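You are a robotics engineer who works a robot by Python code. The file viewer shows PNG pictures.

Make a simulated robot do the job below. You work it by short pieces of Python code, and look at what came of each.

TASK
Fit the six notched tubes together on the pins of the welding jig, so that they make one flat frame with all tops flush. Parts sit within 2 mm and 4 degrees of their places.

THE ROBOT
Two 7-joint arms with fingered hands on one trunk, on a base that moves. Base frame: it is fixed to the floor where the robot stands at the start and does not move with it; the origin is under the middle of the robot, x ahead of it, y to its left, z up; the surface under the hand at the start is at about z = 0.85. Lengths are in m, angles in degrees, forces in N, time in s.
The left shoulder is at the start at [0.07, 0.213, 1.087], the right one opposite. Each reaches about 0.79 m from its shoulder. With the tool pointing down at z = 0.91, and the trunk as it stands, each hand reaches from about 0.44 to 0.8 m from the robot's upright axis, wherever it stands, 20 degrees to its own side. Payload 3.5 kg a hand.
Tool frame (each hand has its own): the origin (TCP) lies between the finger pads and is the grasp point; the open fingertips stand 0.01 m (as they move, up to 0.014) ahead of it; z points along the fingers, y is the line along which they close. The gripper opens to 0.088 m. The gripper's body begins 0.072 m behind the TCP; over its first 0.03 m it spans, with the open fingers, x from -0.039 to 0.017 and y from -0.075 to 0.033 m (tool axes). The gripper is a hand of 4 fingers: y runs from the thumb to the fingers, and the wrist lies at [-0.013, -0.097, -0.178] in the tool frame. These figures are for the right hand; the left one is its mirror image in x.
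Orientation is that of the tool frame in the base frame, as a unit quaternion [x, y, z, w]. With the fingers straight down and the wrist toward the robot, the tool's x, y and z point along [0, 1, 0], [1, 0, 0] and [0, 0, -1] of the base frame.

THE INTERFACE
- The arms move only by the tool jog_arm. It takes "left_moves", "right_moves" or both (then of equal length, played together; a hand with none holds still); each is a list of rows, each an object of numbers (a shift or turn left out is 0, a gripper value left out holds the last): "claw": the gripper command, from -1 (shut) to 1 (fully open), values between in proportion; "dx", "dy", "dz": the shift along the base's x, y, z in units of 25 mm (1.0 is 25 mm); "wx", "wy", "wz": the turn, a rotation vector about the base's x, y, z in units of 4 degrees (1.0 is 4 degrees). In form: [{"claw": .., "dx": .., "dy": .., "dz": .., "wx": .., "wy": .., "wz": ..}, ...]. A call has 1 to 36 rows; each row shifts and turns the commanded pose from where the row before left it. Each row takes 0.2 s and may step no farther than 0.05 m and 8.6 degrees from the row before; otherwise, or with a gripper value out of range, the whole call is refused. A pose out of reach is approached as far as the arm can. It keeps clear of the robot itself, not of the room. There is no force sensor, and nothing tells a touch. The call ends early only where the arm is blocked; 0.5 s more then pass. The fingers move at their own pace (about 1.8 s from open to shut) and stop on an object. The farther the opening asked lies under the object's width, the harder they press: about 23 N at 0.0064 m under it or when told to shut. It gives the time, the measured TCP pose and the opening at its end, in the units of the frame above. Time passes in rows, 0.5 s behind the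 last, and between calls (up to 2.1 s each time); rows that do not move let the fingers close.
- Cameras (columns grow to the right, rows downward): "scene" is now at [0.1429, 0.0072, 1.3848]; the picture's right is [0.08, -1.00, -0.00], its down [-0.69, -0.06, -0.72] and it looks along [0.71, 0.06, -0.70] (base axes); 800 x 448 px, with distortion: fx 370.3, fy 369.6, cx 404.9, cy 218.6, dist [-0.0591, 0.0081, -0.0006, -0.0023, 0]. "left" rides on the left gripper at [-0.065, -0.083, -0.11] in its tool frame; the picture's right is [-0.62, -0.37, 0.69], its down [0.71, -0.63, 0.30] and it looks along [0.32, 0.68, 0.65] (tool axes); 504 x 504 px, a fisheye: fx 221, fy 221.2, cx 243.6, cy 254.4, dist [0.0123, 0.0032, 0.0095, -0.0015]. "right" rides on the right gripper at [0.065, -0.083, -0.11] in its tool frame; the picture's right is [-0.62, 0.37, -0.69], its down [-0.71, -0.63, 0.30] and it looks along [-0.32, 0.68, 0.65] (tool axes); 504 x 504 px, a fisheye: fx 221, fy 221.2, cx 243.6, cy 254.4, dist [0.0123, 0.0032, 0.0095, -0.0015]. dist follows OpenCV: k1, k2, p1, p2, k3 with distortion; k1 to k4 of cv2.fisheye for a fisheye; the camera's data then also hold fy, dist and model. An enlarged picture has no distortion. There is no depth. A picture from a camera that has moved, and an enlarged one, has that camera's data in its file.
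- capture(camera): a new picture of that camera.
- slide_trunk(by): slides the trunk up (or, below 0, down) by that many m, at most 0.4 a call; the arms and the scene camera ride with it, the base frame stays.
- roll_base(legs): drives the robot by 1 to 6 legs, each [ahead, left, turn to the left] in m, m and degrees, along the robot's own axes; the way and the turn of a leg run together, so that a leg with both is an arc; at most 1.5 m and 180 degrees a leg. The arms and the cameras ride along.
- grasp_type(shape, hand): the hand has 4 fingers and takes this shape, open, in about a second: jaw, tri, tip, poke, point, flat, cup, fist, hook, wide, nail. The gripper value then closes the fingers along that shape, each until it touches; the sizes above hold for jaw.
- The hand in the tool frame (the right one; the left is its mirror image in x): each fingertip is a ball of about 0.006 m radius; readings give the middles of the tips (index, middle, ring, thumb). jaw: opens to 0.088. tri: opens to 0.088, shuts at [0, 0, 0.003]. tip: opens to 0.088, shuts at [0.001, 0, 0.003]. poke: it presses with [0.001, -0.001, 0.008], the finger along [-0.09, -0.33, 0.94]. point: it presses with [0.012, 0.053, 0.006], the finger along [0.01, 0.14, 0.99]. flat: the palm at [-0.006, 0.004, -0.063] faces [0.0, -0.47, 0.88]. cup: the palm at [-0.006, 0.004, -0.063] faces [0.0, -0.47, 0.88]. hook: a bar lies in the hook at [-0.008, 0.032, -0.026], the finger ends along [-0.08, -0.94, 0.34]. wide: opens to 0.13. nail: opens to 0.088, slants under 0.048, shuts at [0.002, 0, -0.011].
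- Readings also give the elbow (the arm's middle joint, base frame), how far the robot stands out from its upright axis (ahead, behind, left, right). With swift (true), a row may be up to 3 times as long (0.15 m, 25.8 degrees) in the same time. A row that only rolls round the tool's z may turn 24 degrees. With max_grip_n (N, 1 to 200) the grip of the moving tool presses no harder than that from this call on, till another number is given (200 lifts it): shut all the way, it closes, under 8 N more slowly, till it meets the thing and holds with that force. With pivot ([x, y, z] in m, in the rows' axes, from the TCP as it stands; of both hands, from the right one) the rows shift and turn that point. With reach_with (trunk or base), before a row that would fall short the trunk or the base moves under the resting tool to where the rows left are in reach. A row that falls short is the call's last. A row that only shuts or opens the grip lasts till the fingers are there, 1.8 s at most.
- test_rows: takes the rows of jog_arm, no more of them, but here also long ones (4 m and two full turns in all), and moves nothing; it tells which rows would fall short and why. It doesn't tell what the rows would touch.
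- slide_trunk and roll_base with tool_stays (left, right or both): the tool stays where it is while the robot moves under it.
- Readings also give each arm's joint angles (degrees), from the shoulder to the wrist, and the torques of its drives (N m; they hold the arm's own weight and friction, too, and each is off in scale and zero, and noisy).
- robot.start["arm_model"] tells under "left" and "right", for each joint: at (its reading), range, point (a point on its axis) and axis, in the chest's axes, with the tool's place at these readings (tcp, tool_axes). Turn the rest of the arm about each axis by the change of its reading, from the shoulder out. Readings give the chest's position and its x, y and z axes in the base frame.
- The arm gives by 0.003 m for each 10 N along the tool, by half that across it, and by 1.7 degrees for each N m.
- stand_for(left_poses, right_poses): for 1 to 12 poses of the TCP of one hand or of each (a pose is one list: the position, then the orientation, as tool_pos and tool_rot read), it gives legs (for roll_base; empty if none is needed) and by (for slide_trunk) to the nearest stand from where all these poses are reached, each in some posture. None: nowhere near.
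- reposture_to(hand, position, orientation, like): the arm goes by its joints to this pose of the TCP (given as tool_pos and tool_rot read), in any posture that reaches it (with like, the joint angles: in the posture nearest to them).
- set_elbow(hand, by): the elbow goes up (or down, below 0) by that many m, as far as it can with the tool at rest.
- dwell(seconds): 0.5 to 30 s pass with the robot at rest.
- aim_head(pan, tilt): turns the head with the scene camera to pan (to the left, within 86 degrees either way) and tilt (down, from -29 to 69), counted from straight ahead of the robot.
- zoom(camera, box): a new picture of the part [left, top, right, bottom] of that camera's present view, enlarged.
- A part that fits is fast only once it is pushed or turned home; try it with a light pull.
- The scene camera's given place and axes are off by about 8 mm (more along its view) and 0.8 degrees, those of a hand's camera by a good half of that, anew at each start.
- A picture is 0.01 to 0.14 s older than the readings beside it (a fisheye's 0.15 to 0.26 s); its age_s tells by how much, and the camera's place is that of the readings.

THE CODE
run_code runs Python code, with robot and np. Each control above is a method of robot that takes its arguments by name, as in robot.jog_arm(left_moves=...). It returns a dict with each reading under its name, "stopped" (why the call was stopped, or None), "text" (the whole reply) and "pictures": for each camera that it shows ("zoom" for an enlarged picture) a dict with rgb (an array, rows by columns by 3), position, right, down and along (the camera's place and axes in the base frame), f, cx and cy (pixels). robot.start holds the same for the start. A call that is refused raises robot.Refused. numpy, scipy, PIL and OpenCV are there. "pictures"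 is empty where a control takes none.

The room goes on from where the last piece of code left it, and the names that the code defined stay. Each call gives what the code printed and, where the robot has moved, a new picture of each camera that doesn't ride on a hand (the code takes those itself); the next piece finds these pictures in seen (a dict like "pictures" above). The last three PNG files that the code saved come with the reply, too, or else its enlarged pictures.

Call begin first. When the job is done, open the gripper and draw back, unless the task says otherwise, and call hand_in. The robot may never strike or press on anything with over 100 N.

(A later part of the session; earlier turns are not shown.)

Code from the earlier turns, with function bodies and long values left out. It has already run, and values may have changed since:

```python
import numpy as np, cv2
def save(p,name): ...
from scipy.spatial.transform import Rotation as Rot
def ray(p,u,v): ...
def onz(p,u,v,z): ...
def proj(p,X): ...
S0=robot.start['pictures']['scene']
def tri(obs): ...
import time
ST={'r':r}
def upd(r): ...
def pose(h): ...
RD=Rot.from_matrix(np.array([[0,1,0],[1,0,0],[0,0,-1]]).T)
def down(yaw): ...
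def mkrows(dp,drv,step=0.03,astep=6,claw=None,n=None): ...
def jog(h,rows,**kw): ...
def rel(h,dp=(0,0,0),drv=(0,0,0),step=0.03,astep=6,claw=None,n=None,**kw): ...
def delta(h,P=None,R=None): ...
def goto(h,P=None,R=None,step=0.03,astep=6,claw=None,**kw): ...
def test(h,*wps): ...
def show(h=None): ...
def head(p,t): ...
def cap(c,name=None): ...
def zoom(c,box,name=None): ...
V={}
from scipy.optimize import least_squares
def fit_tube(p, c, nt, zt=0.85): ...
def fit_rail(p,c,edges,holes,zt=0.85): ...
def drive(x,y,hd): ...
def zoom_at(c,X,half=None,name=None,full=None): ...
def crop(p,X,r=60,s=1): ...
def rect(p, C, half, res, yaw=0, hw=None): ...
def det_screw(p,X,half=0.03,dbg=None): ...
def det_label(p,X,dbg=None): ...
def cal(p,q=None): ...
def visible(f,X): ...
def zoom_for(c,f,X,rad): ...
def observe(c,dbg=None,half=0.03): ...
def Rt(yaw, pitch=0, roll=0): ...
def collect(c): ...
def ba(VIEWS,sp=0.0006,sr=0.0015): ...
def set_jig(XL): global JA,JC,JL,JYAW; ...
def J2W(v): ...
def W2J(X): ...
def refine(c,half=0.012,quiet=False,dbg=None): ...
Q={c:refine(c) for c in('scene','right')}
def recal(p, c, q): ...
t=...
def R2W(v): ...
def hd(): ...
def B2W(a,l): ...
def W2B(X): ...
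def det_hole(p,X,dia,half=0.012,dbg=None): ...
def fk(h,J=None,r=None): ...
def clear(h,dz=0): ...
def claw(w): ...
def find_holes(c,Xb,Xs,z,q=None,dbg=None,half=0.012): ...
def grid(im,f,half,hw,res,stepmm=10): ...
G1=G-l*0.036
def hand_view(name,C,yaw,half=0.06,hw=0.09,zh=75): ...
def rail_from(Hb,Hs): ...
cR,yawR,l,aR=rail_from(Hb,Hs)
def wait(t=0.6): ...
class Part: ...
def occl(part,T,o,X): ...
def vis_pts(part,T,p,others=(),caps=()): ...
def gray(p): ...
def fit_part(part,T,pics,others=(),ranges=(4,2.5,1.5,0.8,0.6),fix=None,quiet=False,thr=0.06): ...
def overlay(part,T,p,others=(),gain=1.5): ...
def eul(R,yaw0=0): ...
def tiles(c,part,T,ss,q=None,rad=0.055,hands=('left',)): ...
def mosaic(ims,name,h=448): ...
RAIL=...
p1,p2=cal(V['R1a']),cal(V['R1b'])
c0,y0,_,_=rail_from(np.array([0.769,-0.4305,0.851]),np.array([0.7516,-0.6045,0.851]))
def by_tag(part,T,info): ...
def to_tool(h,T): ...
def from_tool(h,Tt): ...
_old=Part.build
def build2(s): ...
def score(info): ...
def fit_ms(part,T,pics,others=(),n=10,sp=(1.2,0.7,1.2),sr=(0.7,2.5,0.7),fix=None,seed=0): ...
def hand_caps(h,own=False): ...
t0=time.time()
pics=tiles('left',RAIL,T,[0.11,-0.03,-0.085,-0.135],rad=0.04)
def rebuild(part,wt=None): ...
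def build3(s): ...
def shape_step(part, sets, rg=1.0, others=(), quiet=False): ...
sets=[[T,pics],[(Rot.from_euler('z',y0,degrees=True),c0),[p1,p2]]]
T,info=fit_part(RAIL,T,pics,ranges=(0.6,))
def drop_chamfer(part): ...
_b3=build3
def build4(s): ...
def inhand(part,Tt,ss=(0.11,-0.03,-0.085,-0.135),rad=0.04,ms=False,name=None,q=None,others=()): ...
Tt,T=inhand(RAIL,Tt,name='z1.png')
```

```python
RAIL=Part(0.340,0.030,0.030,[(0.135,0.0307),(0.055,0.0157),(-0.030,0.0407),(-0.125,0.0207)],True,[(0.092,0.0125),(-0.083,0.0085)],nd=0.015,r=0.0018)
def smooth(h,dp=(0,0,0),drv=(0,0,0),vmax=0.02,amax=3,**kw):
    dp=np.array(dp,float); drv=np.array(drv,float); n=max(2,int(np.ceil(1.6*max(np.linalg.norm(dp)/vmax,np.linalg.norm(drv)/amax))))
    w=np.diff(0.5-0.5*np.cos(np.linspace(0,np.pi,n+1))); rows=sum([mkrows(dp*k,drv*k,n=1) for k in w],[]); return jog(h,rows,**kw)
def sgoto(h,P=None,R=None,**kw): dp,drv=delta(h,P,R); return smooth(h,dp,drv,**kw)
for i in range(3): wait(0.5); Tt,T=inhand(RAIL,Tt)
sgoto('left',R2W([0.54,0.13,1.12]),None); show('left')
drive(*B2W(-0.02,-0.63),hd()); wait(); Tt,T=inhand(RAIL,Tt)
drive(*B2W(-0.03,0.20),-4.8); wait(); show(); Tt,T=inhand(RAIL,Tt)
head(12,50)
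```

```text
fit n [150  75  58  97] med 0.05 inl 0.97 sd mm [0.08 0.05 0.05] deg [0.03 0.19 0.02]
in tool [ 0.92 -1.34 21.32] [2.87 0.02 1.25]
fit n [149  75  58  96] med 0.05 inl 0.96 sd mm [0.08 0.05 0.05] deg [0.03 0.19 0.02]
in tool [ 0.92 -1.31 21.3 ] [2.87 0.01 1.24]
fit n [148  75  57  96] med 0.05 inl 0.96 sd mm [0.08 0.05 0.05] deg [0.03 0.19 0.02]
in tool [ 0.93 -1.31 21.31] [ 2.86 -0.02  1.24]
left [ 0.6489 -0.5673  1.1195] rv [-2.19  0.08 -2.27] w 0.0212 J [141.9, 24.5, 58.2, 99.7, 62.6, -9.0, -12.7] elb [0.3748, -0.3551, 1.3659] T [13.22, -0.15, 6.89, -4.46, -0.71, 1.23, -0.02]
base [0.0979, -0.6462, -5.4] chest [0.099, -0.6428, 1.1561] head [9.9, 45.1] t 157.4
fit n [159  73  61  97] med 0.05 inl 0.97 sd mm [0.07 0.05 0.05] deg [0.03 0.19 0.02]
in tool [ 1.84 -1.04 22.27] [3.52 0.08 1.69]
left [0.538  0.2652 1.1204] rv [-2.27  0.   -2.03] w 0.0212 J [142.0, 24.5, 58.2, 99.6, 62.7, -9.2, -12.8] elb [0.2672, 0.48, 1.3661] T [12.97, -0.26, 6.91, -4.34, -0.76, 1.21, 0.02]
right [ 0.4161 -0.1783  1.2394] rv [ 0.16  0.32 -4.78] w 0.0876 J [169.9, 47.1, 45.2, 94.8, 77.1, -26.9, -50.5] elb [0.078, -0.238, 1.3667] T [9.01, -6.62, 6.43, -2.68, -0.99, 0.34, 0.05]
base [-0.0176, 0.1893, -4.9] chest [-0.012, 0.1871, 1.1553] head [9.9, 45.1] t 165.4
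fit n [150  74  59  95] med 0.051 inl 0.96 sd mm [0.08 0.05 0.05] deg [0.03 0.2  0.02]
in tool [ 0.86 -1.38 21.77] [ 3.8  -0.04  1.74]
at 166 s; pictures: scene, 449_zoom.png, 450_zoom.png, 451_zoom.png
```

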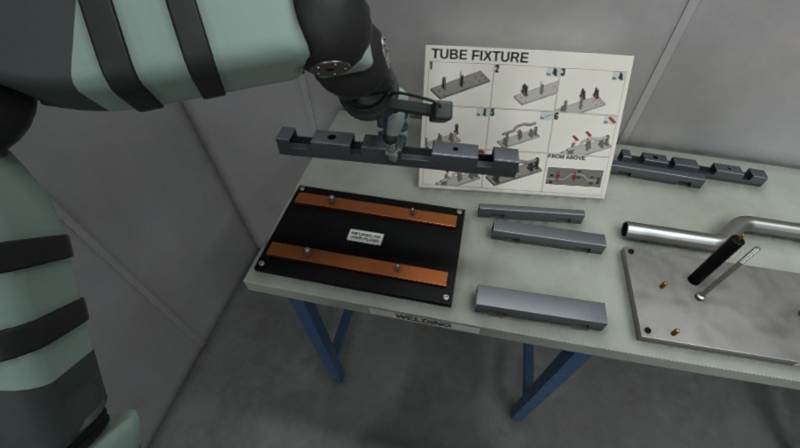

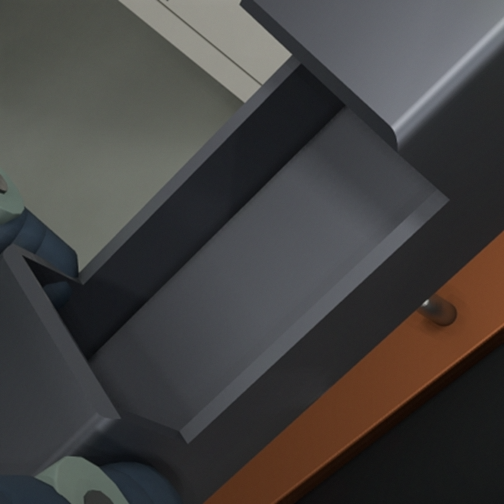

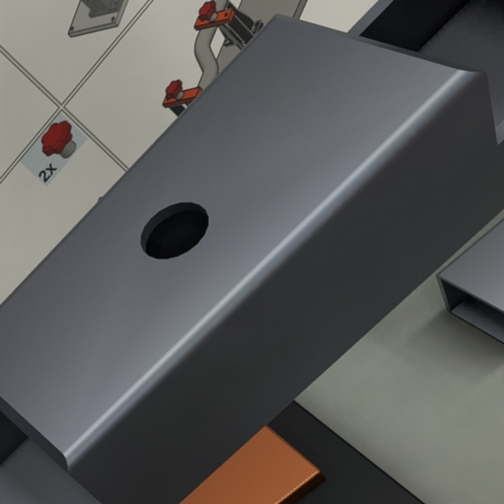

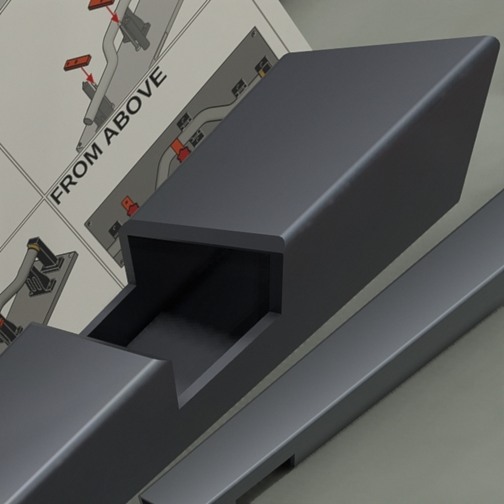

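```python
RJ=Rot.from_euler('z',JYAW,degrees=True)
def jpose(a,l,z,yaw=0): return RJ*Rot.from_euler('z',yaw,degrees=True),J2W([a,l,z])
def move_part(T,Tg,h='left',**kw):
    P,q=pose(h); dR=Tg[0]*T[0].inv(); P2=Tg[1]+dR.apply(P-T[1]); return smooth(h,P2-P,dR.as_rotvec(degrees=True),**kw)
def rep(T,yaw=0): print('   jig frame mm',(W2J(T[1])*1e3).round(2),'rpy',eul(Rot.from_euler('z',-yaw,degrees=True)*RJ.inv()*T[0]))
Q['scene']=refine('scene')
Tt,T=inhand(RAIL,Tt)
move_part(T,jpose(0.07,0,0.96)); wait(); Tt,T=inhand(RAIL,Tt); rep(T)
move_part(T,jpose(0.07,0,0.902),vmax=0.01); wait(1.5); show('left')
def measure(part,Tt,ssl,sss,others=(),name='z1.png',yaw=0,radl=0.04,rads=0.085,cams=('left','scene'),hands=('left',)):
    T=from_tool('left',Tt); out={}; ims=[]
    for c in cams:
        q=refine(c); ss=ssl if c!='scene' else sss
        pics=tiles(c,part,T,ss,q=q,rad=radl if c!='scene' else rads,hands=hands)
        Tc,info=fit_part(part,T,pics,others,ranges=(2,1.5,1.0,0.8,0.6,0.6)); rep(Tc,yaw); out[c]=(Tc,pics); ims+=[overlay(part,Tc,p,others) for p in pics]
        if c=='left': T=Tc
    if name: mosaic(ims,name,h=340)
    return T,out
SSL=(0.11,-0.03,-0.085,-0.135)
T,M=measure(RAIL,Tt,SSL,(0.1,-0.1)); cap('left','z2.png');
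```

```text
refine scene ['sNL', 'sNR', 'sFL', 'sFR', 'l0', 'l1', 'l2', 'l3'] [-0.08  0.    0.07] [0.   0.   0.01] rms 0.26
fit n [148  71  60  97] med 0.05 inl 0.97 sd mm [0.08 0.05 0.05] deg [0.03 0.2  0.02]
in tool [ 1.08 -0.72 22.49] [3.82 0.01 1.77]
fit n [148  76  57  95] med 0.049 inl 0.96 sd mm [0.07 0.05 0.05] deg [0.03 0.17 0.02]
in tool [ 0.98 -1.31 23.03] [4.58 0.1  1.56]
   jig frame mm [ 69.35   1.01 961.05] rpy [0.93 0.08 0.1 ]
left [0.6395 0.3337 0.923 ] rv [-4.46  0.08 -6.57] w 0.0211 J [114.2, 30.5, 45.9, 82.9, 34.6, 3.1, -34.7] elb [0.3318, 0.5028, 1.244] T [16.72, -1.83, 7.99, -3.06, -1.68, 0.96, -0.02]
base [-0.0176, 0.1894, -4.9] chest [-0.0095, 0.1887, 1.1543] head [12.0, 50.1] t 174.8
refine left ['l0', 'l1', 'l2', 'l3'] [ 0.05 -0.61  0.54] [0.07 0.02 0.03] rms 0.12
fit n [143  69  60  95] med 0.051 inl 0.97 sd mm [0.08 0.06 0.05] deg [0.03 0.19 0.02]
   jig frame mm [ 71.19  -0.76 900.41] rpy [-0.71  0.26 -0.32]
refine scene ['sNL', 'sNR', 'sFR', 'l0', 'l1', 'l2', 'l3'] [-0.01 -0.03  0.07] [0.   0.   0.01] rms 0.21
fit n [199 210] med 0.103 inl 0.91 sd mm [0.41 0.14 0.39] deg [0.1  0.39 0.1 ]
   jig frame mm [ 71.74  -0.55 899.77] rpy [-0.35  0.1   0.09]
at 175 s; pictures: scene, z1.png, z2.png
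```

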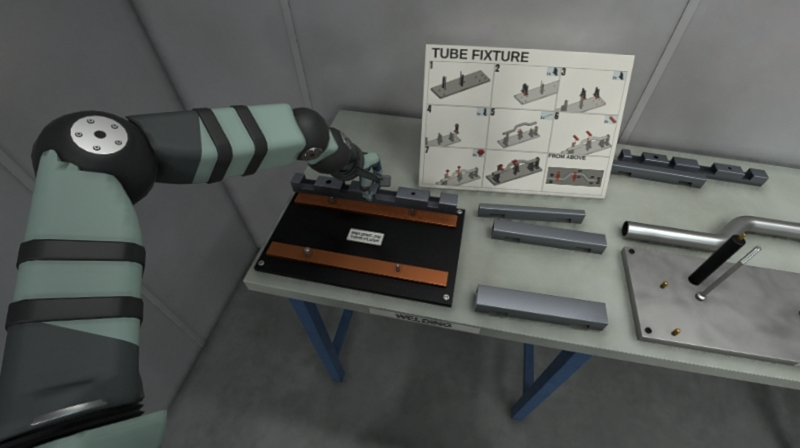

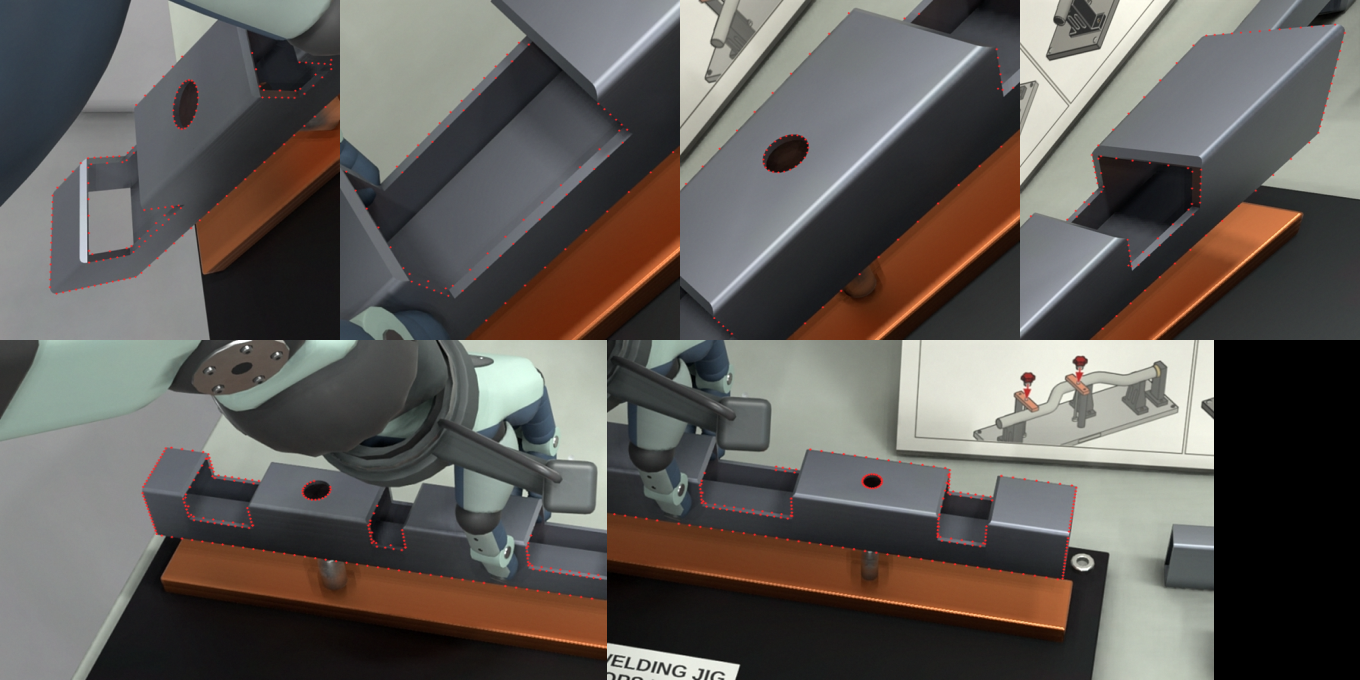

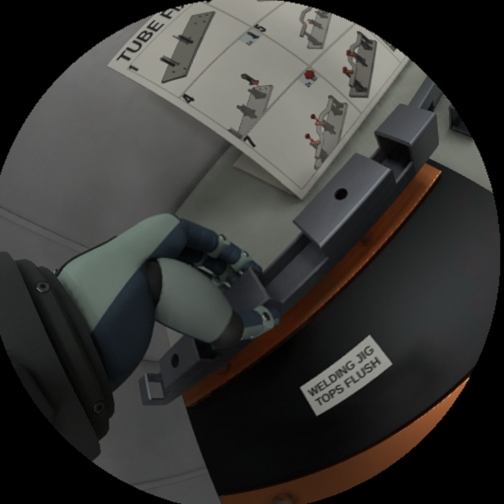

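```python
Tt=to_tool('left',T); wait(4)
T,M=measure(RAIL,Tt,SSL,(0.1,-0.1),name=None); Tt=to_tool('left',T)
def avg(Ts): 
    return Rot.from_quat(np.array([t[0].as_quat() for t in Ts])).mean(),np.mean([t[1] for t in Ts],0)
Ta=avg([M['left'][0],M['scene'][0]])
move_part(Ta,jpose(0.07,-0.0001,0.892),vmax=0.002,amax=0.3); wait(3); show('left')
T,M=measure(RAIL,Tt,SSL,(0.1,-0.1),name=None); Tt=to_tool('left',T)
mosaic([overlay(RAIL,M['scene'][0],p) for p in M['scene'][1]],'z1.png',h=340)
```

```text
refine left ['l0', 'l1', 'l2', 'l3'] [ 0.09 -0.6   0.52] [0.08 0.03 0.03] rms 0.16
fit n [141  70  59  93] med 0.051 inl 0.96 sd mm [0.08 0.06 0.05] deg [0.03 0.19 0.02]
   jig frame mm [ 71.1   -0.69 900.36] rpy [-0.64  0.3   0.04]
refine scene ['sNL', 'sNR', 'sFR', 'l0', 'l1', 'l2', 'l3'] [-0.01 -0.03  0.06] [0.   0.   0.01] rms 0.21
fit n [203 210] med 0.1 inl 0.91 sd mm [0.38 0.14 0.37] deg [0.1  0.35 0.09]
   jig frame mm [ 71.59  -0.64 899.88] rpy [-0.52  0.1   0.09]
left [0.6386 0.3347 0.9151] rv [-4.22  0.   -6.73] w 0.0206 J [113.5, 30.4, 45.4, 83.0, 34.0, 4.0, -34.8] elb [0.3349, 0.5038, 1.241] T [16.85, -2.1, 8.2, -3.18, -1.64, 0.9, 0.04]
base [-0.0176, 0.1894, -4.9] chest [-0.0095, 0.1887, 1.1543] head [12.0, 50.1] t 183.7
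refine left ['l0', 'l1', 'l2', 'l3'] [ 0.22 -0.93 -0.18] [-0.01 -0.   -0.05] rms 0.09
fit n [145  71  62  96] med 0.05 inl 0.97 sd mm [0.08 0.05 0.05] deg [0.03 0.19 0.02]
   jig frame mm [ 69.95   0.83 892.57] rpy [1.11 0.27 0.93]
refine scene ['sNL', 'sNR', 'sFR', 'l0', 'l1', 'l2', 'l3'] [-0.01 -0.03  0.06] [0.   0.   0.01] rms 0.21
fit n [197 194] med 0.098 inl 0.96 sd mm [0.3  0.09 0.29] deg [0.09 0.38 0.08]
   jig frame mm [ 70.39   0.91 892.05] rpy [ 1.21 -0.    0.95]
at 184 s; pictures: scene, z1.png
```

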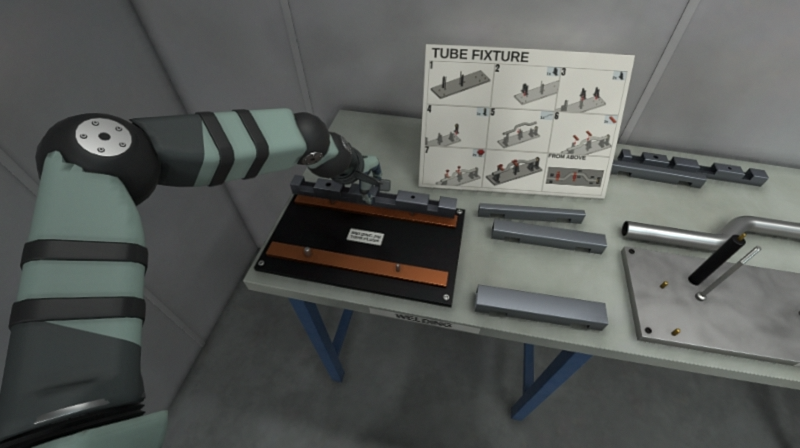

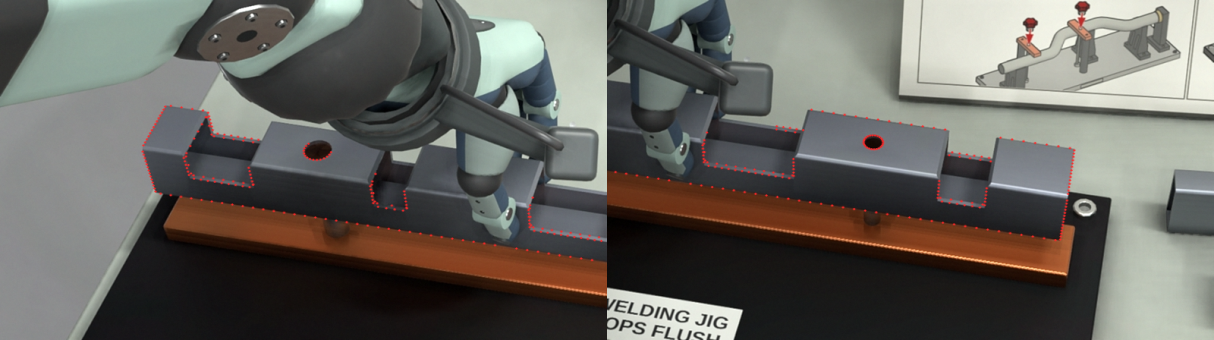

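```python
Ta=avg([M['left'][0],M['scene'][0]])
move_part(Ta,jpose(0.07,-0.0001,0.8915),vmax=0.001,amax=0.2); wait(2.5)
T,M=measure(RAIL,Tt,SSL,(0.1,-0.1),name=None); Tt=to_tool('left',T)
Ta=avg([M['left'][0],M['scene'][0]])
def holes_j(T): print('holes (bottom) in jig frame',(W2J(T[0].apply([[0,.092,0],[0,-.083,0]])+T[1])*1e3).round(1).tolist())
holes_j(Ta)
save(M['scene'][1][1],'z1.png')
```

```text
refine left ['l0', 'l1', 'l2', 'l3'] [-0.56 -0.49  0.6 ] [ 0.   -0.04 -0.03] rms 0.1
fit n [149  61  58  96] med 0.051 inl 0.97 sd mm [0.08 0.06 0.05] deg [0.03 0.19 0.02]
   jig frame mm [ 69.71   0.12 892.23] rpy [ 0.2   0.22 -0.97]
refine scene ['sNL', 'sNR', 'sFR', 'l0', 'l1', 'l2', 'l3'] [ 0.01 -0.03  0.06] [0.   0.   0.01] rms 0.19
fit n [183 203] med 0.1 inl 0.95 sd mm [0.43 0.15 0.44] deg [0.12 0.31 0.11]
   jig frame mm [ 70.15   0.23 891.79] rpy [ 0.28  0.08 -0.91]
holes (bottom) in jig frame [[71.4, 92.2, 892.4], [68.6, -82.8, 891.7]]
at 189 s; pictures: scene, z1.png
```

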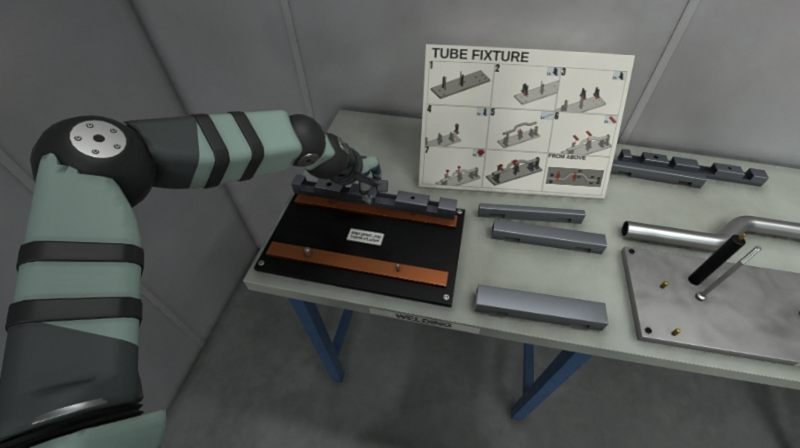

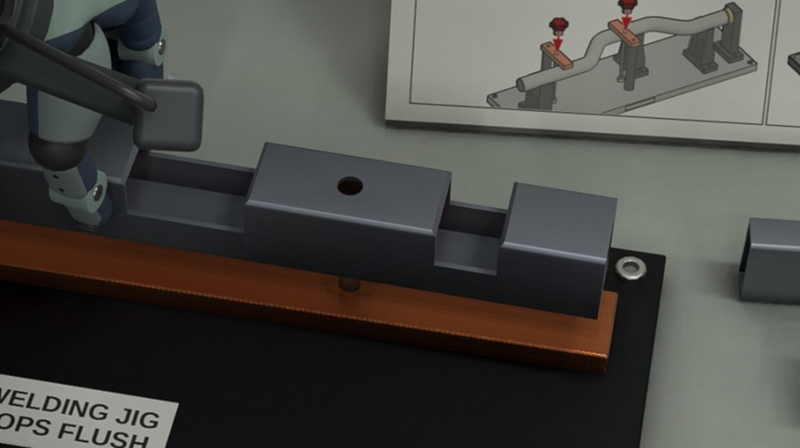

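```python
smooth('left',[0,0,-0.001],[0,0,0.45],vmax=0.001,amax=0.2)
smooth('left',[0,0,-0.008],vmax=0.001); wait(1.0); show('left')
T,M=measure(RAIL,Tt,SSL,(0.1,-0.1),name=None); Tt=to_tool('left',T)
Ta=avg([M['left'][0],M['scene'][0]]); holes_j(Ta)
mosaic([overlay(RAIL,M['scene'][0],p) for p in M['scene'][1]],'z1.png',h=340)
```

```text
left [0.6392 0.3324 0.9062] rv [-5.27 -0.41 -7.14] w 0.0209 J [112.3, 31.1, 45.2, 83.1, 31.7, 4.4, -35.3] elb [0.3341, 0.5092, 1.2349] T [16.96, -2.2, 8.48, -3.14, -1.97, 0.89, 0.05]
base [-0.0176, 0.1894, -4.9] chest [-0.0096, 0.1888, 1.1543] head [12.0, 50.1] t 193.5
refine left ['l0', 'l1', 'l2', 'l3'] [-1.01  0.53  0.32] [-0.05 -0.05 -0.02] rms 0.13
fit n [152  67  59  97] med 0.052 inl 0.97 sd mm [0.07 0.05 0.05] deg [0.03 0.18 0.02]
   jig frame mm [ 69.98  -0.26 884.26] rpy [0.14 0.18 0.27]
refine scene ['sNL', 'sNR', 'sFR', 'l0', 'l1', 'l2', 'l3'] [ 0.03 -0.02  0.04] [-0.    0.01  0.01] rms 0.17
fit n [185 186] med 0.096 inl 0.84 sd mm [0.34 0.11 0.34] deg [0.1  0.25 0.1 ]
   jig frame mm [ 69.95  -0.38 884.18] rpy [0.25 0.39 0.26]
holes (bottom) in jig frame [[69.5, 91.7, 884.5], [70.3, -83.3, 883.9]]
at 194 s; pictures: scene, z1.png
```

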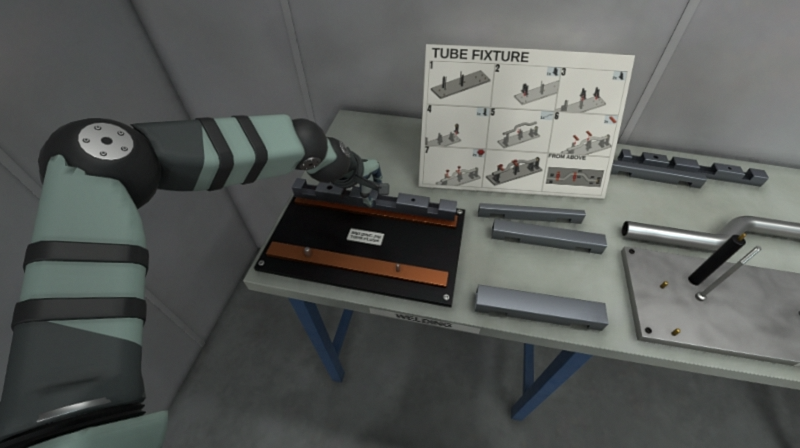

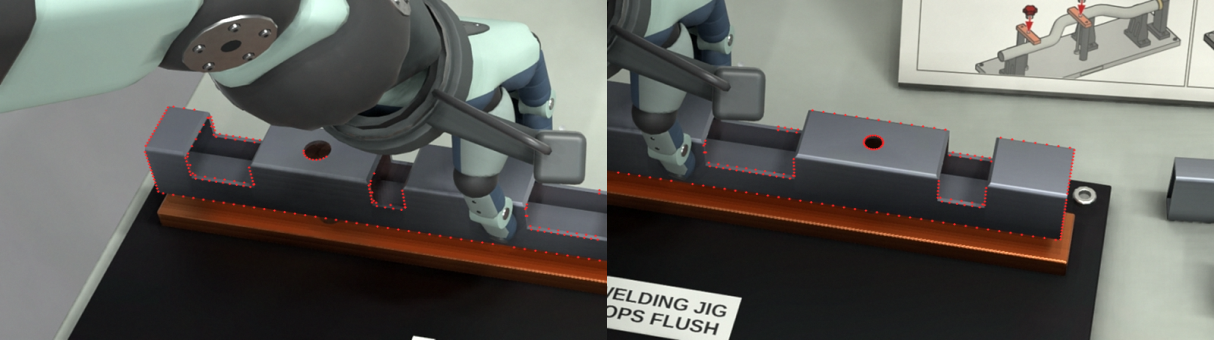

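```python
smooth('left',[0,0,-0.013],vmax=0.0015); wait(1.0); show('left')
T,M=measure(RAIL,Tt,SSL,(0.1,-0.1),name=None); Tt=to_tool('left',T)
Ta=avg([M['left'][0],M['scene'][0]]); holes_j(Ta)
mosaic([overlay(RAIL,M['scene'][0],p) for p in M['scene'][1]],'z1.png',h=340)
```

```text
left [0.6392 0.333  0.8935] rv [-5.35 -0.32 -7.3 ] w 0.0209 J [110.6, 30.8, 44.7, 82.6, 30.2, 5.4, -35.5] elb [0.3383, 0.5032, 1.2304] T [15.61, -2.35, 7.54, -2.51, -1.68, 0.6, -0.03]
base [-0.0176, 0.1894, -4.9] chest [-0.01, 0.1888, 1.1543] head [12.0, 50.1] t 197.5
refine left ['l0', 'l1', 'l2', 'l3'] [ 0.04 -0.31  0.59] [ 0.02  0.   -0.01] rms 0.11
fit n [155  71  58  94] med 0.053 inl 0.93 sd mm [0.08 0.06 0.05] deg [0.03 0.19 0.02]
   jig frame mm [ 69.66  -0.24 870.75] rpy [-0.05 -0.09  0.05]
refine scene ['sNL', 'sNR', 'sFR', 'l0', 'l1', 'l2', 'l3'] [-0.02  0.    0.08] [-0.    0.    0.01] rms 0.2
fit n [178 207] med 0.098 inl 0.93 sd mm [0.39 0.13 0.44] deg [0.12 0.26 0.11]
   jig frame mm [ 69.84  -0.35 870.56] rpy [-0.06 -0.37  0.08]
holes (bottom) in jig frame [[69.6, 91.7, 870.6], [69.8, -83.3, 870.7]]
at 197 s; pictures: scene, z1.png
```

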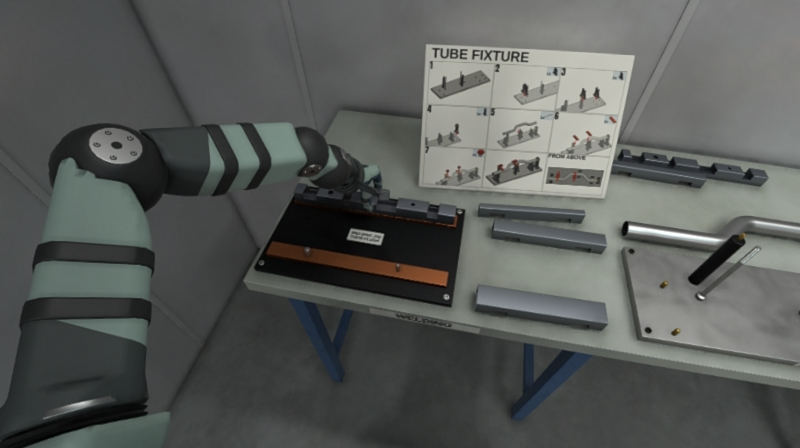

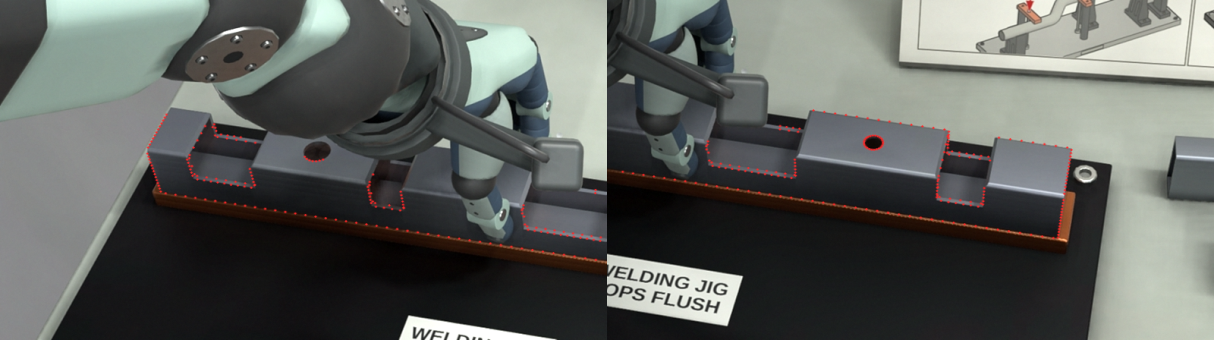

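```python
smooth('left',[0,0,-0.0015],vmax=0.001); wait(0.6); show('left')
rel('left',claw=claw(0.05),n=1); wait(0.5)
smooth('left',[0,0,0.06],vmax=0.012); sgoto('left',J2W([-0.02,0.12,1.10]),Rt(JYAW),vmax=0.04,amax=6); wait(); show('left')
def static_fit(part,T,cams=('scene',),ss=(0.1,-0.1),others=(),name='z1.png',yaw=0,rad=0.085,fix=None):
    pics=[]
    for c in cams: pics+=tiles(c,part,T,ss,q=refine(c),rad=rad)
    T,info=fit_part(part,T,pics,others,ranges=(2,1.5,1,0.8,0.6,0.6),fix=fix); rep(T,yaw)
    if name: mosaic([overlay(part,T,p,others) for p in pics],name,h=340)
    return T
TF=static_fit(RAIL,Ta,cams=('scene','left'))
```

```text
left [0.6392 0.333  0.8932] rv [-5.43 -0.41 -7.14] w 0.0209 J [110.5, 30.7, 44.7, 82.4, 30.1, 5.4, -35.5] elb [0.3383, 0.5032, 1.2304] T [13.8, -3.14, 6.18, -1.89, -1.24, 0.33, -0.01]
base [-0.0176, 0.1894, -4.9] chest [-0.0123, 0.1874, 1.1543] head [12.0, 50.1] t 198.8
left [0.5594 0.4617 1.0993] rv [-0.16  0.   -5.03] w 0.0494 J [148.4, 49.4, 42.0, 97.4, 57.0, -9.7, -44.9] elb [0.2173, 0.5941, 1.3217] T [9.63, -9.34, 6.68, -2.86, -1.0, 0.49, -0.04]
base [-0.0176, 0.1894, -4.9] chest [-0.0128, 0.1869, 1.1552] head [12.0, 50.1] t 205.8
refine scene ['sNL', 'sNR', 'sFR', 'l0', 'l1', 'l2', 'l3'] [ 0.   -0.02  0.04] [0.   0.   0.01] rms 0.16
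refine left ['sNL', 'l0', 'l1', 'l2', 'l3'] [-0.86 -0.09  0.15] [-0.01 -0.06 -0.04] rms 0.11
fit n [281 249 188 225] med 0.1 inl 0.89 sd mm [0.08 0.03 0.08] deg [0.04 0.17 0.03]
   jig frame mm [ 69.8   -0.3  870.68] rpy [-0.02 -0.38  0.09]
at 206 s; pictures: scene, z1.png
```

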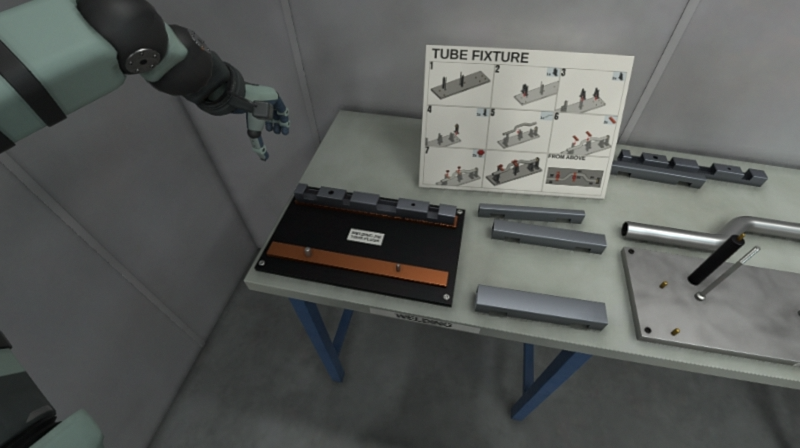

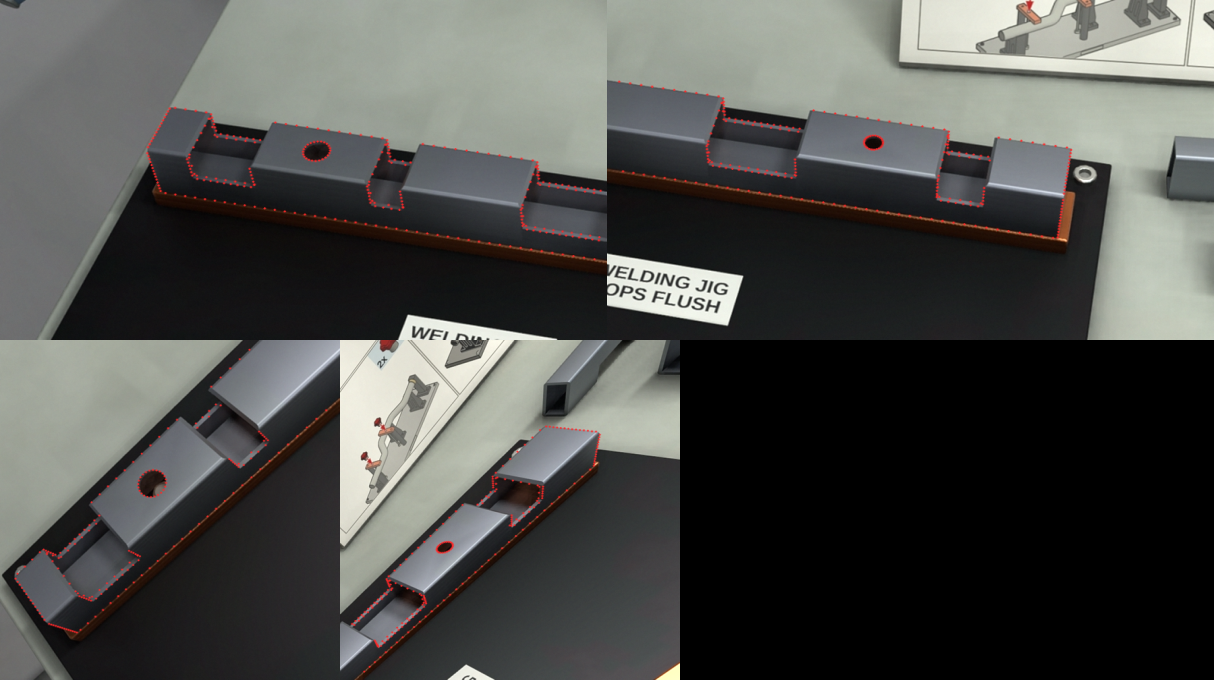

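```python
sgoto('left',R2W([0.50,0.22,1.18]),Rt(hd()),vmax=0.04)
drive(*B2W(-0.02,-0.52),hd()); drive(*B2W(0.185,-0.52),-4.8); head(10,42); wait(); show()
TUBES={k:Part(0.220,w,0.030,[(0.07,0.0307),(-0.07,0.0307)],False,nd=0.015,r=0.0018) for k,w in dict(A=0.04,B=0.03,C=0.015,D=0.02).items()}
def flat(x,y,yaw,z=0.849): return Rot.from_euler('z',yaw,degrees=True),np.array([x,y,z])
def rep0(T): print('   world',T[1],'rpy',eul(T[0]),'bench',W2B(T[1]))
T2=flat(0.8671,-0.4080,-5.7); TD=flat(0.829,-0.308,-6.5)
FX=[0,0,1,1,1,0]
pics=tiles('scene',RAIL,T2,(0.1,-0.1),rad=0.085)
T2,_=fit_part(RAIL,T2,pics,[(TUBES['D'],TD)],fix=FX); rep0(T2)
pd=tiles('scene',TUBES['D'],TD,(0.0,),rad=0.125)
TD,_=fit_part(TUBES['D'],TD,pd,fix=FX); rep0(TD)
mosaic([overlay(RAIL,T2,pics[1]),overlay(TUBES['D'],TD,pd[0])],'z1.png',h=380)
print('D ends in rail frame',T2[0].inv().apply(TD[0].apply([[0.01,0.11,0],[0.01,-0.11,0]])+TD[1]-T2[1])*1e3)
```

```text
left [ 0.6522 -0.3539  1.1819] rv [ 0.32  0.16 -4.3 ] w 0.0494 J [158.3, 37.8, 51.2, 105.2, 66.2, -18.6, -27.2] elb [0.3467, -0.1762, 1.3785] T [8.53, -5.09, 5.13, -3.76, -0.6, 0.6, -0.02]
right [ 0.5748 -0.896   1.2401] rv [ 0.08  0.24 -4.3 ] w 0.0876 J [169.8, 47.0, 45.2, 94.6, 77.1, -26.9, -50.6] elb [0.2372, -0.96, 1.3667] T [9.02, -6.49, 6.6, -2.62, -0.98, 0.3, 0.02]
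base [0.1414, -0.5328, -4.2] chest [0.1442, -0.536, 1.1549] head [9.9, 42.0] t 215.8
fit n [257 226] med 0.091 inl 0.87 sd mm [0.03 0.05 0.  ] deg [0.   0.   0.02]
   world [ 0.8669 -0.4081  0.849 ] rpy [-0.    0.   -5.75] bench [ 0.8979 -0.3343  0.849 ]
fit n [217] med 0.1 inl 0.73 sd mm [0.06 0.07 0.  ] deg [0.   0.   0.05]
   world [ 0.831  -0.3076  0.849 ] rpy [-0.    0.   -6.71] bench [ 0.8538 -0.2371  0.849 ]
D ends in rail frame [[-33.912  206.2237   0.    ]
 [-37.6088 -13.7452   0.    ]]
at 216 s; pictures: scene, z1.png
```

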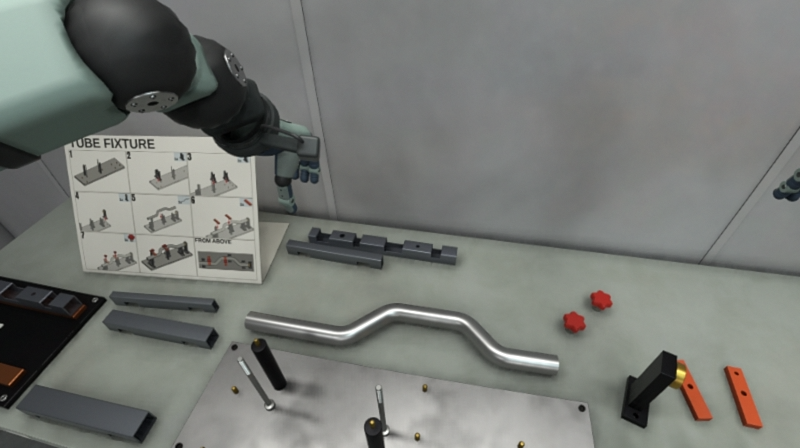

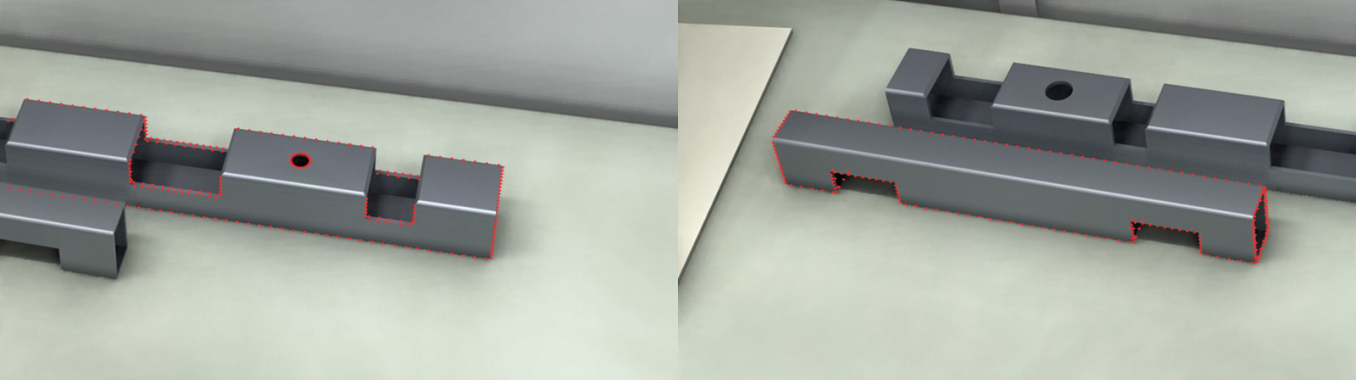

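```python
o1,w1=ray(cal(S0),548,150); o2,w2=ray(cal(V['s1']),340,165)
t=np.linalg.solve(np.array([w1[:2],-w2[:2]]).T,(o2-o1)[:2]); print('wall strip bench',W2B(o1+w1*t[0]))
yawR=eul(T2[0])[2]; G1=T2[0].apply([0,-0.031,0.0135])+T2[1]
test('left',(G1+[0,0,0.15],Rt(yawR)),(G1,None))
sgoto('left',G1+[0,0,0.15],Rt(yawR),vmax=0.04); rel('left',claw=claw(0.044),n=1); clear('left',-0.15)
sgoto('left',G1+[0,0,0.04],Rt(yawR),vmax=0.025); wait(); show('left'); clear('left',-0.04)
pics=tiles('left',RAIL,T2,SSL,rad=0.04); Tl,_=fit_part(RAIL,T2,pics,[(TUBES['D'],TD)]); rep0(Tl)
cap('left','z1.png');
```

```text
Traceback (most recent call last):
  File "code48", line 2, in <module>
    o1,w1=ray(cal(S0),548,150); o2,w2=ray(cal(V['s1']),340,165)
              ~~~^^^^
  File "code14", line 64, in cal
    q=CAL[p['cam']] if q is None else q
          ~^^^^^^^
KeyError: 'cam'
at 216 s; pictures: none, as the robot has not moved
```

```python
S0['cam']='scene'
o1,w1=ray(cal(S0),548,150); o2,w2=ray(cal(V['s1']),340,165)
t=np.linalg.solve(np.array([w1[:2],-w2[:2]]).T,(o2-o1)[:2]); Wl=W2B(o1+w1*t[0]); print('wall strip bench',Wl); assert Wl[0]>0.965
yawR=eul(T2[0])[2]; G1=T2[0].apply([0,-0.031,0.0135])+T2[1]
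test('left',(G1+[0,0,0.15],Rt(yawR)),(G1,None))
sgoto('left',G1+[0,0,0.15],Rt(yawR),vmax=0.04); rel('left',claw=claw(0.044),n=1); clear('left',-0.15)
sgoto('left',G1+[0,0,0.04],Rt(yawR),vmax=0.025); wait(); show('left'); clear('left',-0.04)
pics=tiles('left',RAIL,T2,SSL,rad=0.04); Tl,_=fit_part(RAIL,T2,pics,[(TUBES['D'],TD)]); rep0(Tl)
cap('left','z1.png');
```

```text
wall strip bench [ 0.9645 -0.1881  0.8918]
Traceback (most recent call last):
  File "code49", line 4, in <module>
    t=np.linalg.solve(np.array([w1[:2],-w2[:2]]).T,(o2-o1)[:2]); Wl=W2B(o1+w1*t[0]); print('wall strip bench',Wl); assert Wl[0]>0.965
                                                                                                                          ^^^^^^^^^^^
AssertionError
at 216 s; pictures: none, as the robot has not moved
```

```python
k=448/380
E=[W2B(onz(pics[1],u*k,v*k,0.849)) for u,v in[(5,47),(340,87),(670,126)]]; print(E)
assert min(e[0] for e in E)>0.952
yawR=eul(T2[0])[2]; G1=T2[0].apply([0,-0.031,0.0135])+T2[1]
test('left',(G1+[0,0,0.15],Rt(yawR)),(G1,None))
rel('left',claw=claw(0.044),n=1)
sgoto('left',G1+[-0.02,0,0.15],Rt(yawR),vmax=0.04);  clear('left',-0.15)
sgoto('left',G1+[0,0,0.04],Rt(yawR),vmax=0.02); wait(); show('left'); clear('left',-0.04)
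pl=tiles('left',RAIL,T2,SSL,rad=0.04); Tl,_=fit_part(RAIL,T2,pl,[(TUBES['D'],TD)]); rep0(Tl)
cap('left','z1.png');
```

```text
[array([ 0.9755, -0.2584,  0.849 ]), array([ 0.9763, -0.424 ,  0.849 ]), array([ 0.9774, -0.5791,  0.849 ])]
every row is in reach
left fingertips at the last pose, as now bent (base frame): [[0.894, -0.446, 0.859], [0.895, -0.431, 0.859], [0.897, -0.418, 0.861], [0.832, -0.435, 0.86]]
axis distance to posts [0.117 0.175 0.106 0.175] wrist pts [ 0.691 -0.42   1.237] [ 0.746 -0.416  1.191] [ 0.779 -0.42   1.147]
left [ 0.8613 -0.4389  0.9023] rv [-0.08  0.08 -5.43] w 0.0439 J [103.8, 7.9, 40.2, 50.7, 33.4, -9.8, -32.0] elb [0.5204, -0.3266, 1.2064] T [16.63, 0.37, 3.41, -3.61, -0.73, 0.59, -0.03]
base [0.1414, -0.5328, -4.2] chest [0.1455, -0.5372, 1.1553] head [9.9, 42.0] t 222.3
axis distance to posts [0.153 0.201 0.151 0.195] wrist pts [ 0.712 -0.42   1.132] [ 0.764 -0.418  1.081] [ 0.797 -0.421  1.038]
fit n [157  57  62 100] med 0.051 inl 0.95 sd mm [0.1  0.05 0.06] deg [0.03 0.23 0.02]
   world [ 0.8662 -0.4073  0.8478] rpy [-0.03  0.39 -5.74] bench [ 0.8971 -0.3336  0.8478]
at 222 s; pictures: scene, z1.png
```

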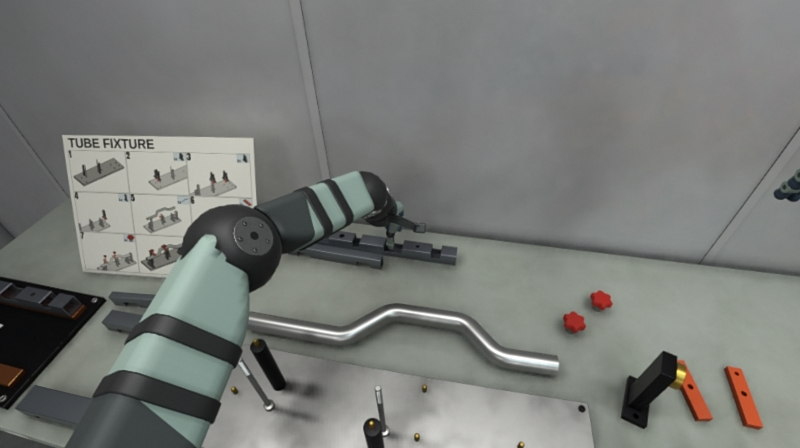

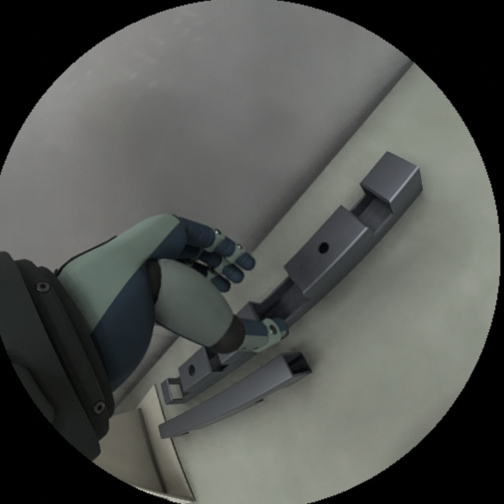

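```python
G1=Tl[0].apply([0,-0.031,0.0145])+Tl[1]
sgoto('left',G1,Rt(yawR),vmax=0.008); wait(); show('left')
rel('left',claw=-1,n=1); wait(0.5)
l=T2[0].apply([0,1,0]); smooth('left',-l*0.035+[0,0,0.0005],vmax=0.006); wait(0.5)
rel('left',claw=claw(0.044),n=1); wait(0.5)
T2=(T2[0],T2[1]-l*0.035)
pl=tiles('left',RAIL,T2,SSL,rad=0.04); Tl,_=fit_ms(RAIL,T2,pl,[(TUBES['D'],TD)],n=6); rep0(Tl); show('left')
yawR=eul(Tl[0])[2]; G=Tl[0].apply([0,-0.005,0.0150])+Tl[1]; print(G-pose('left')[0])
cap('left','z1.png');
```

```text
left [ 0.8641 -0.4374  0.8636] rv [ 0.16  0.16 -6.  ] w 0.0439 J [98.1, 6.6, 38.7, 45.9, 29.7, -9.5, -32.6] elb [0.5224, -0.335, 1.1741] T [16.55, -0.13, 2.9, -3.62, -0.72, 0.57, -0.01]
base [0.1414, -0.5328, -4.2] chest [0.1455, -0.5372, 1.1553] head [9.9, 42.0] t 225.2
fit n [155  42  50  97] med 0.047 inl 0.85 sd mm [0.09 0.05 0.05] deg [0.03 0.2  0.02]
   world [ 0.8621 -0.4426  0.8496] rpy [-0.08  0.22 -4.21] bench [ 0.8961 -0.3691  0.8496]
left [ 0.8608 -0.4728  0.8631] rv [ 0.    0.16 -6.  ] w 0.0438 J [97.2, 1.8, 38.9, 43.1, 31.8, -9.8, -30.3] elb [0.5213, -0.3619, 1.1718] T [16.51, 0.55, 2.44, -3.62, -0.76, 0.6, -0.01]
base [0.1414, -0.5328, -4.2] chest [0.1455, -0.5374, 1.1553] head [9.9, 42.0] t 231.9
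[0.001  0.0252 0.0015]
at 232 s; pictures: scene, z1.png
```

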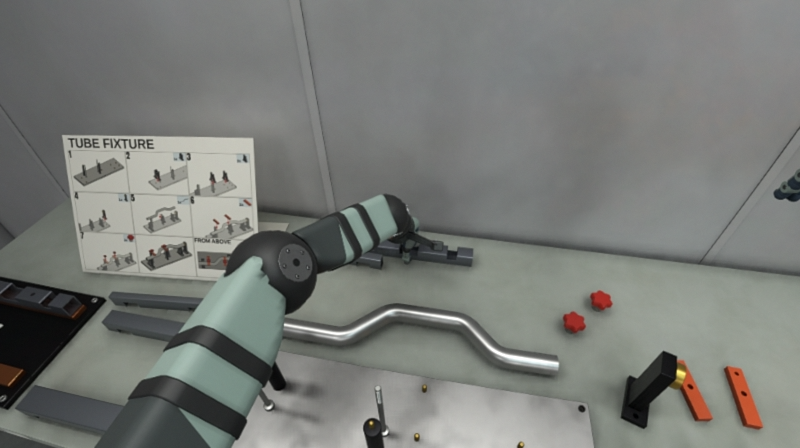

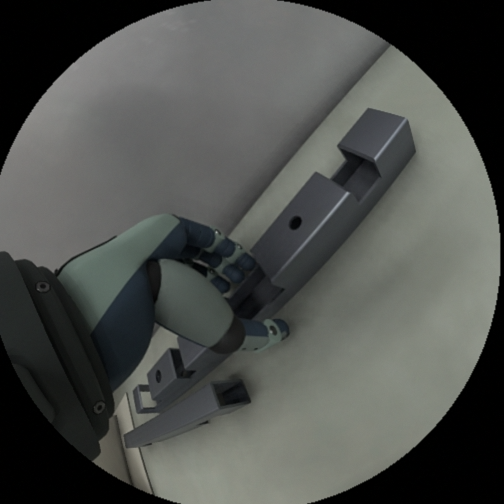

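```python
G=Tl[0].apply([0,-0.004,0.0145])+Tl[1]
sgoto('left',G,Rt(-5.7),vmax=0.008); wait()
rel('left',claw=-1,n=1); wait(0.6); show('left'); print(ST['r']['left_fingertips'])
Tt=to_tool('left',Tl); Tt,T=inhand(RAIL,Tt,others=[(TUBES['D'],TD)]); rep0(T)
smooth('left',[0,0,0.025],vmax=0.004); wait(2); show('left')
Tt,T=inhand(RAIL,Tt,ms=True,name='z1.png'); rep0(T); cap('left','z2.png');
```

```text
left [ 0.8634 -0.4464  0.8634] rv [ 0.16 -0.32 -5.51] w 0.0214 J [98.3, 6.4, 40.7, 47.0, 31.6, -7.4, -32.9] elb [0.5212, -0.3363, 1.1752] T [16.43, -1.11, 3.19, -3.5, -0.76, 0.44, -0.04]
base [0.1414, -0.5328, -4.2] chest [0.146, -0.5361, 1.1562] head [9.9, 42.0] t 236.0
[[-0.0068, 0.0178, 0.0028], [0.0091, 0.0172, 0.0031], [0.0228, 0.0172, -0.0004], [-0.0007, -0.0198, 0.0023]]
fit n [149  70  57  92] med 0.049 inl 0.92 sd mm [0.08 0.06 0.05] deg [0.03 0.19 0.03]
in tool [ 2.72 -3.31 15.56] [-0.26  0.55  1.64]
   world [ 0.8605 -0.4433  0.8478] rpy [-0.09  0.22 -3.87] bench [ 0.8945 -0.3699  0.8478]
left [ 0.8636 -0.4472  0.889 ] rv [ 0.32 -0.32 -5.51] w 0.0207 J [101.7, 6.9, 41.0, 49.2, 33.2, -8.2, -32.4] elb [0.5244, -0.3371, 1.1931] T [18.82, 0.22, 4.01, -4.58, -1.33, 1.1, 0.0]
base [0.1414, -0.5328, -4.2] chest [0.1464, -0.5372, 1.1554] head [9.9, 42.0] t 240.6
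fit n [158  72  61  93] med 0.047 inl 0.96 sd mm [0.06 0.05 0.04] deg [0.02 0.16 0.02]
in tool [ 3.47 -2.94 18.29] [0.57 0.02 2.72]
   world [ 0.8611 -0.4434  0.8707] rpy [ 0.9  -0.31 -2.8 ] bench [ 0.8951 -0.3699  0.8707]
at 241 s; pictures: scene, z1.png, z2.png
```

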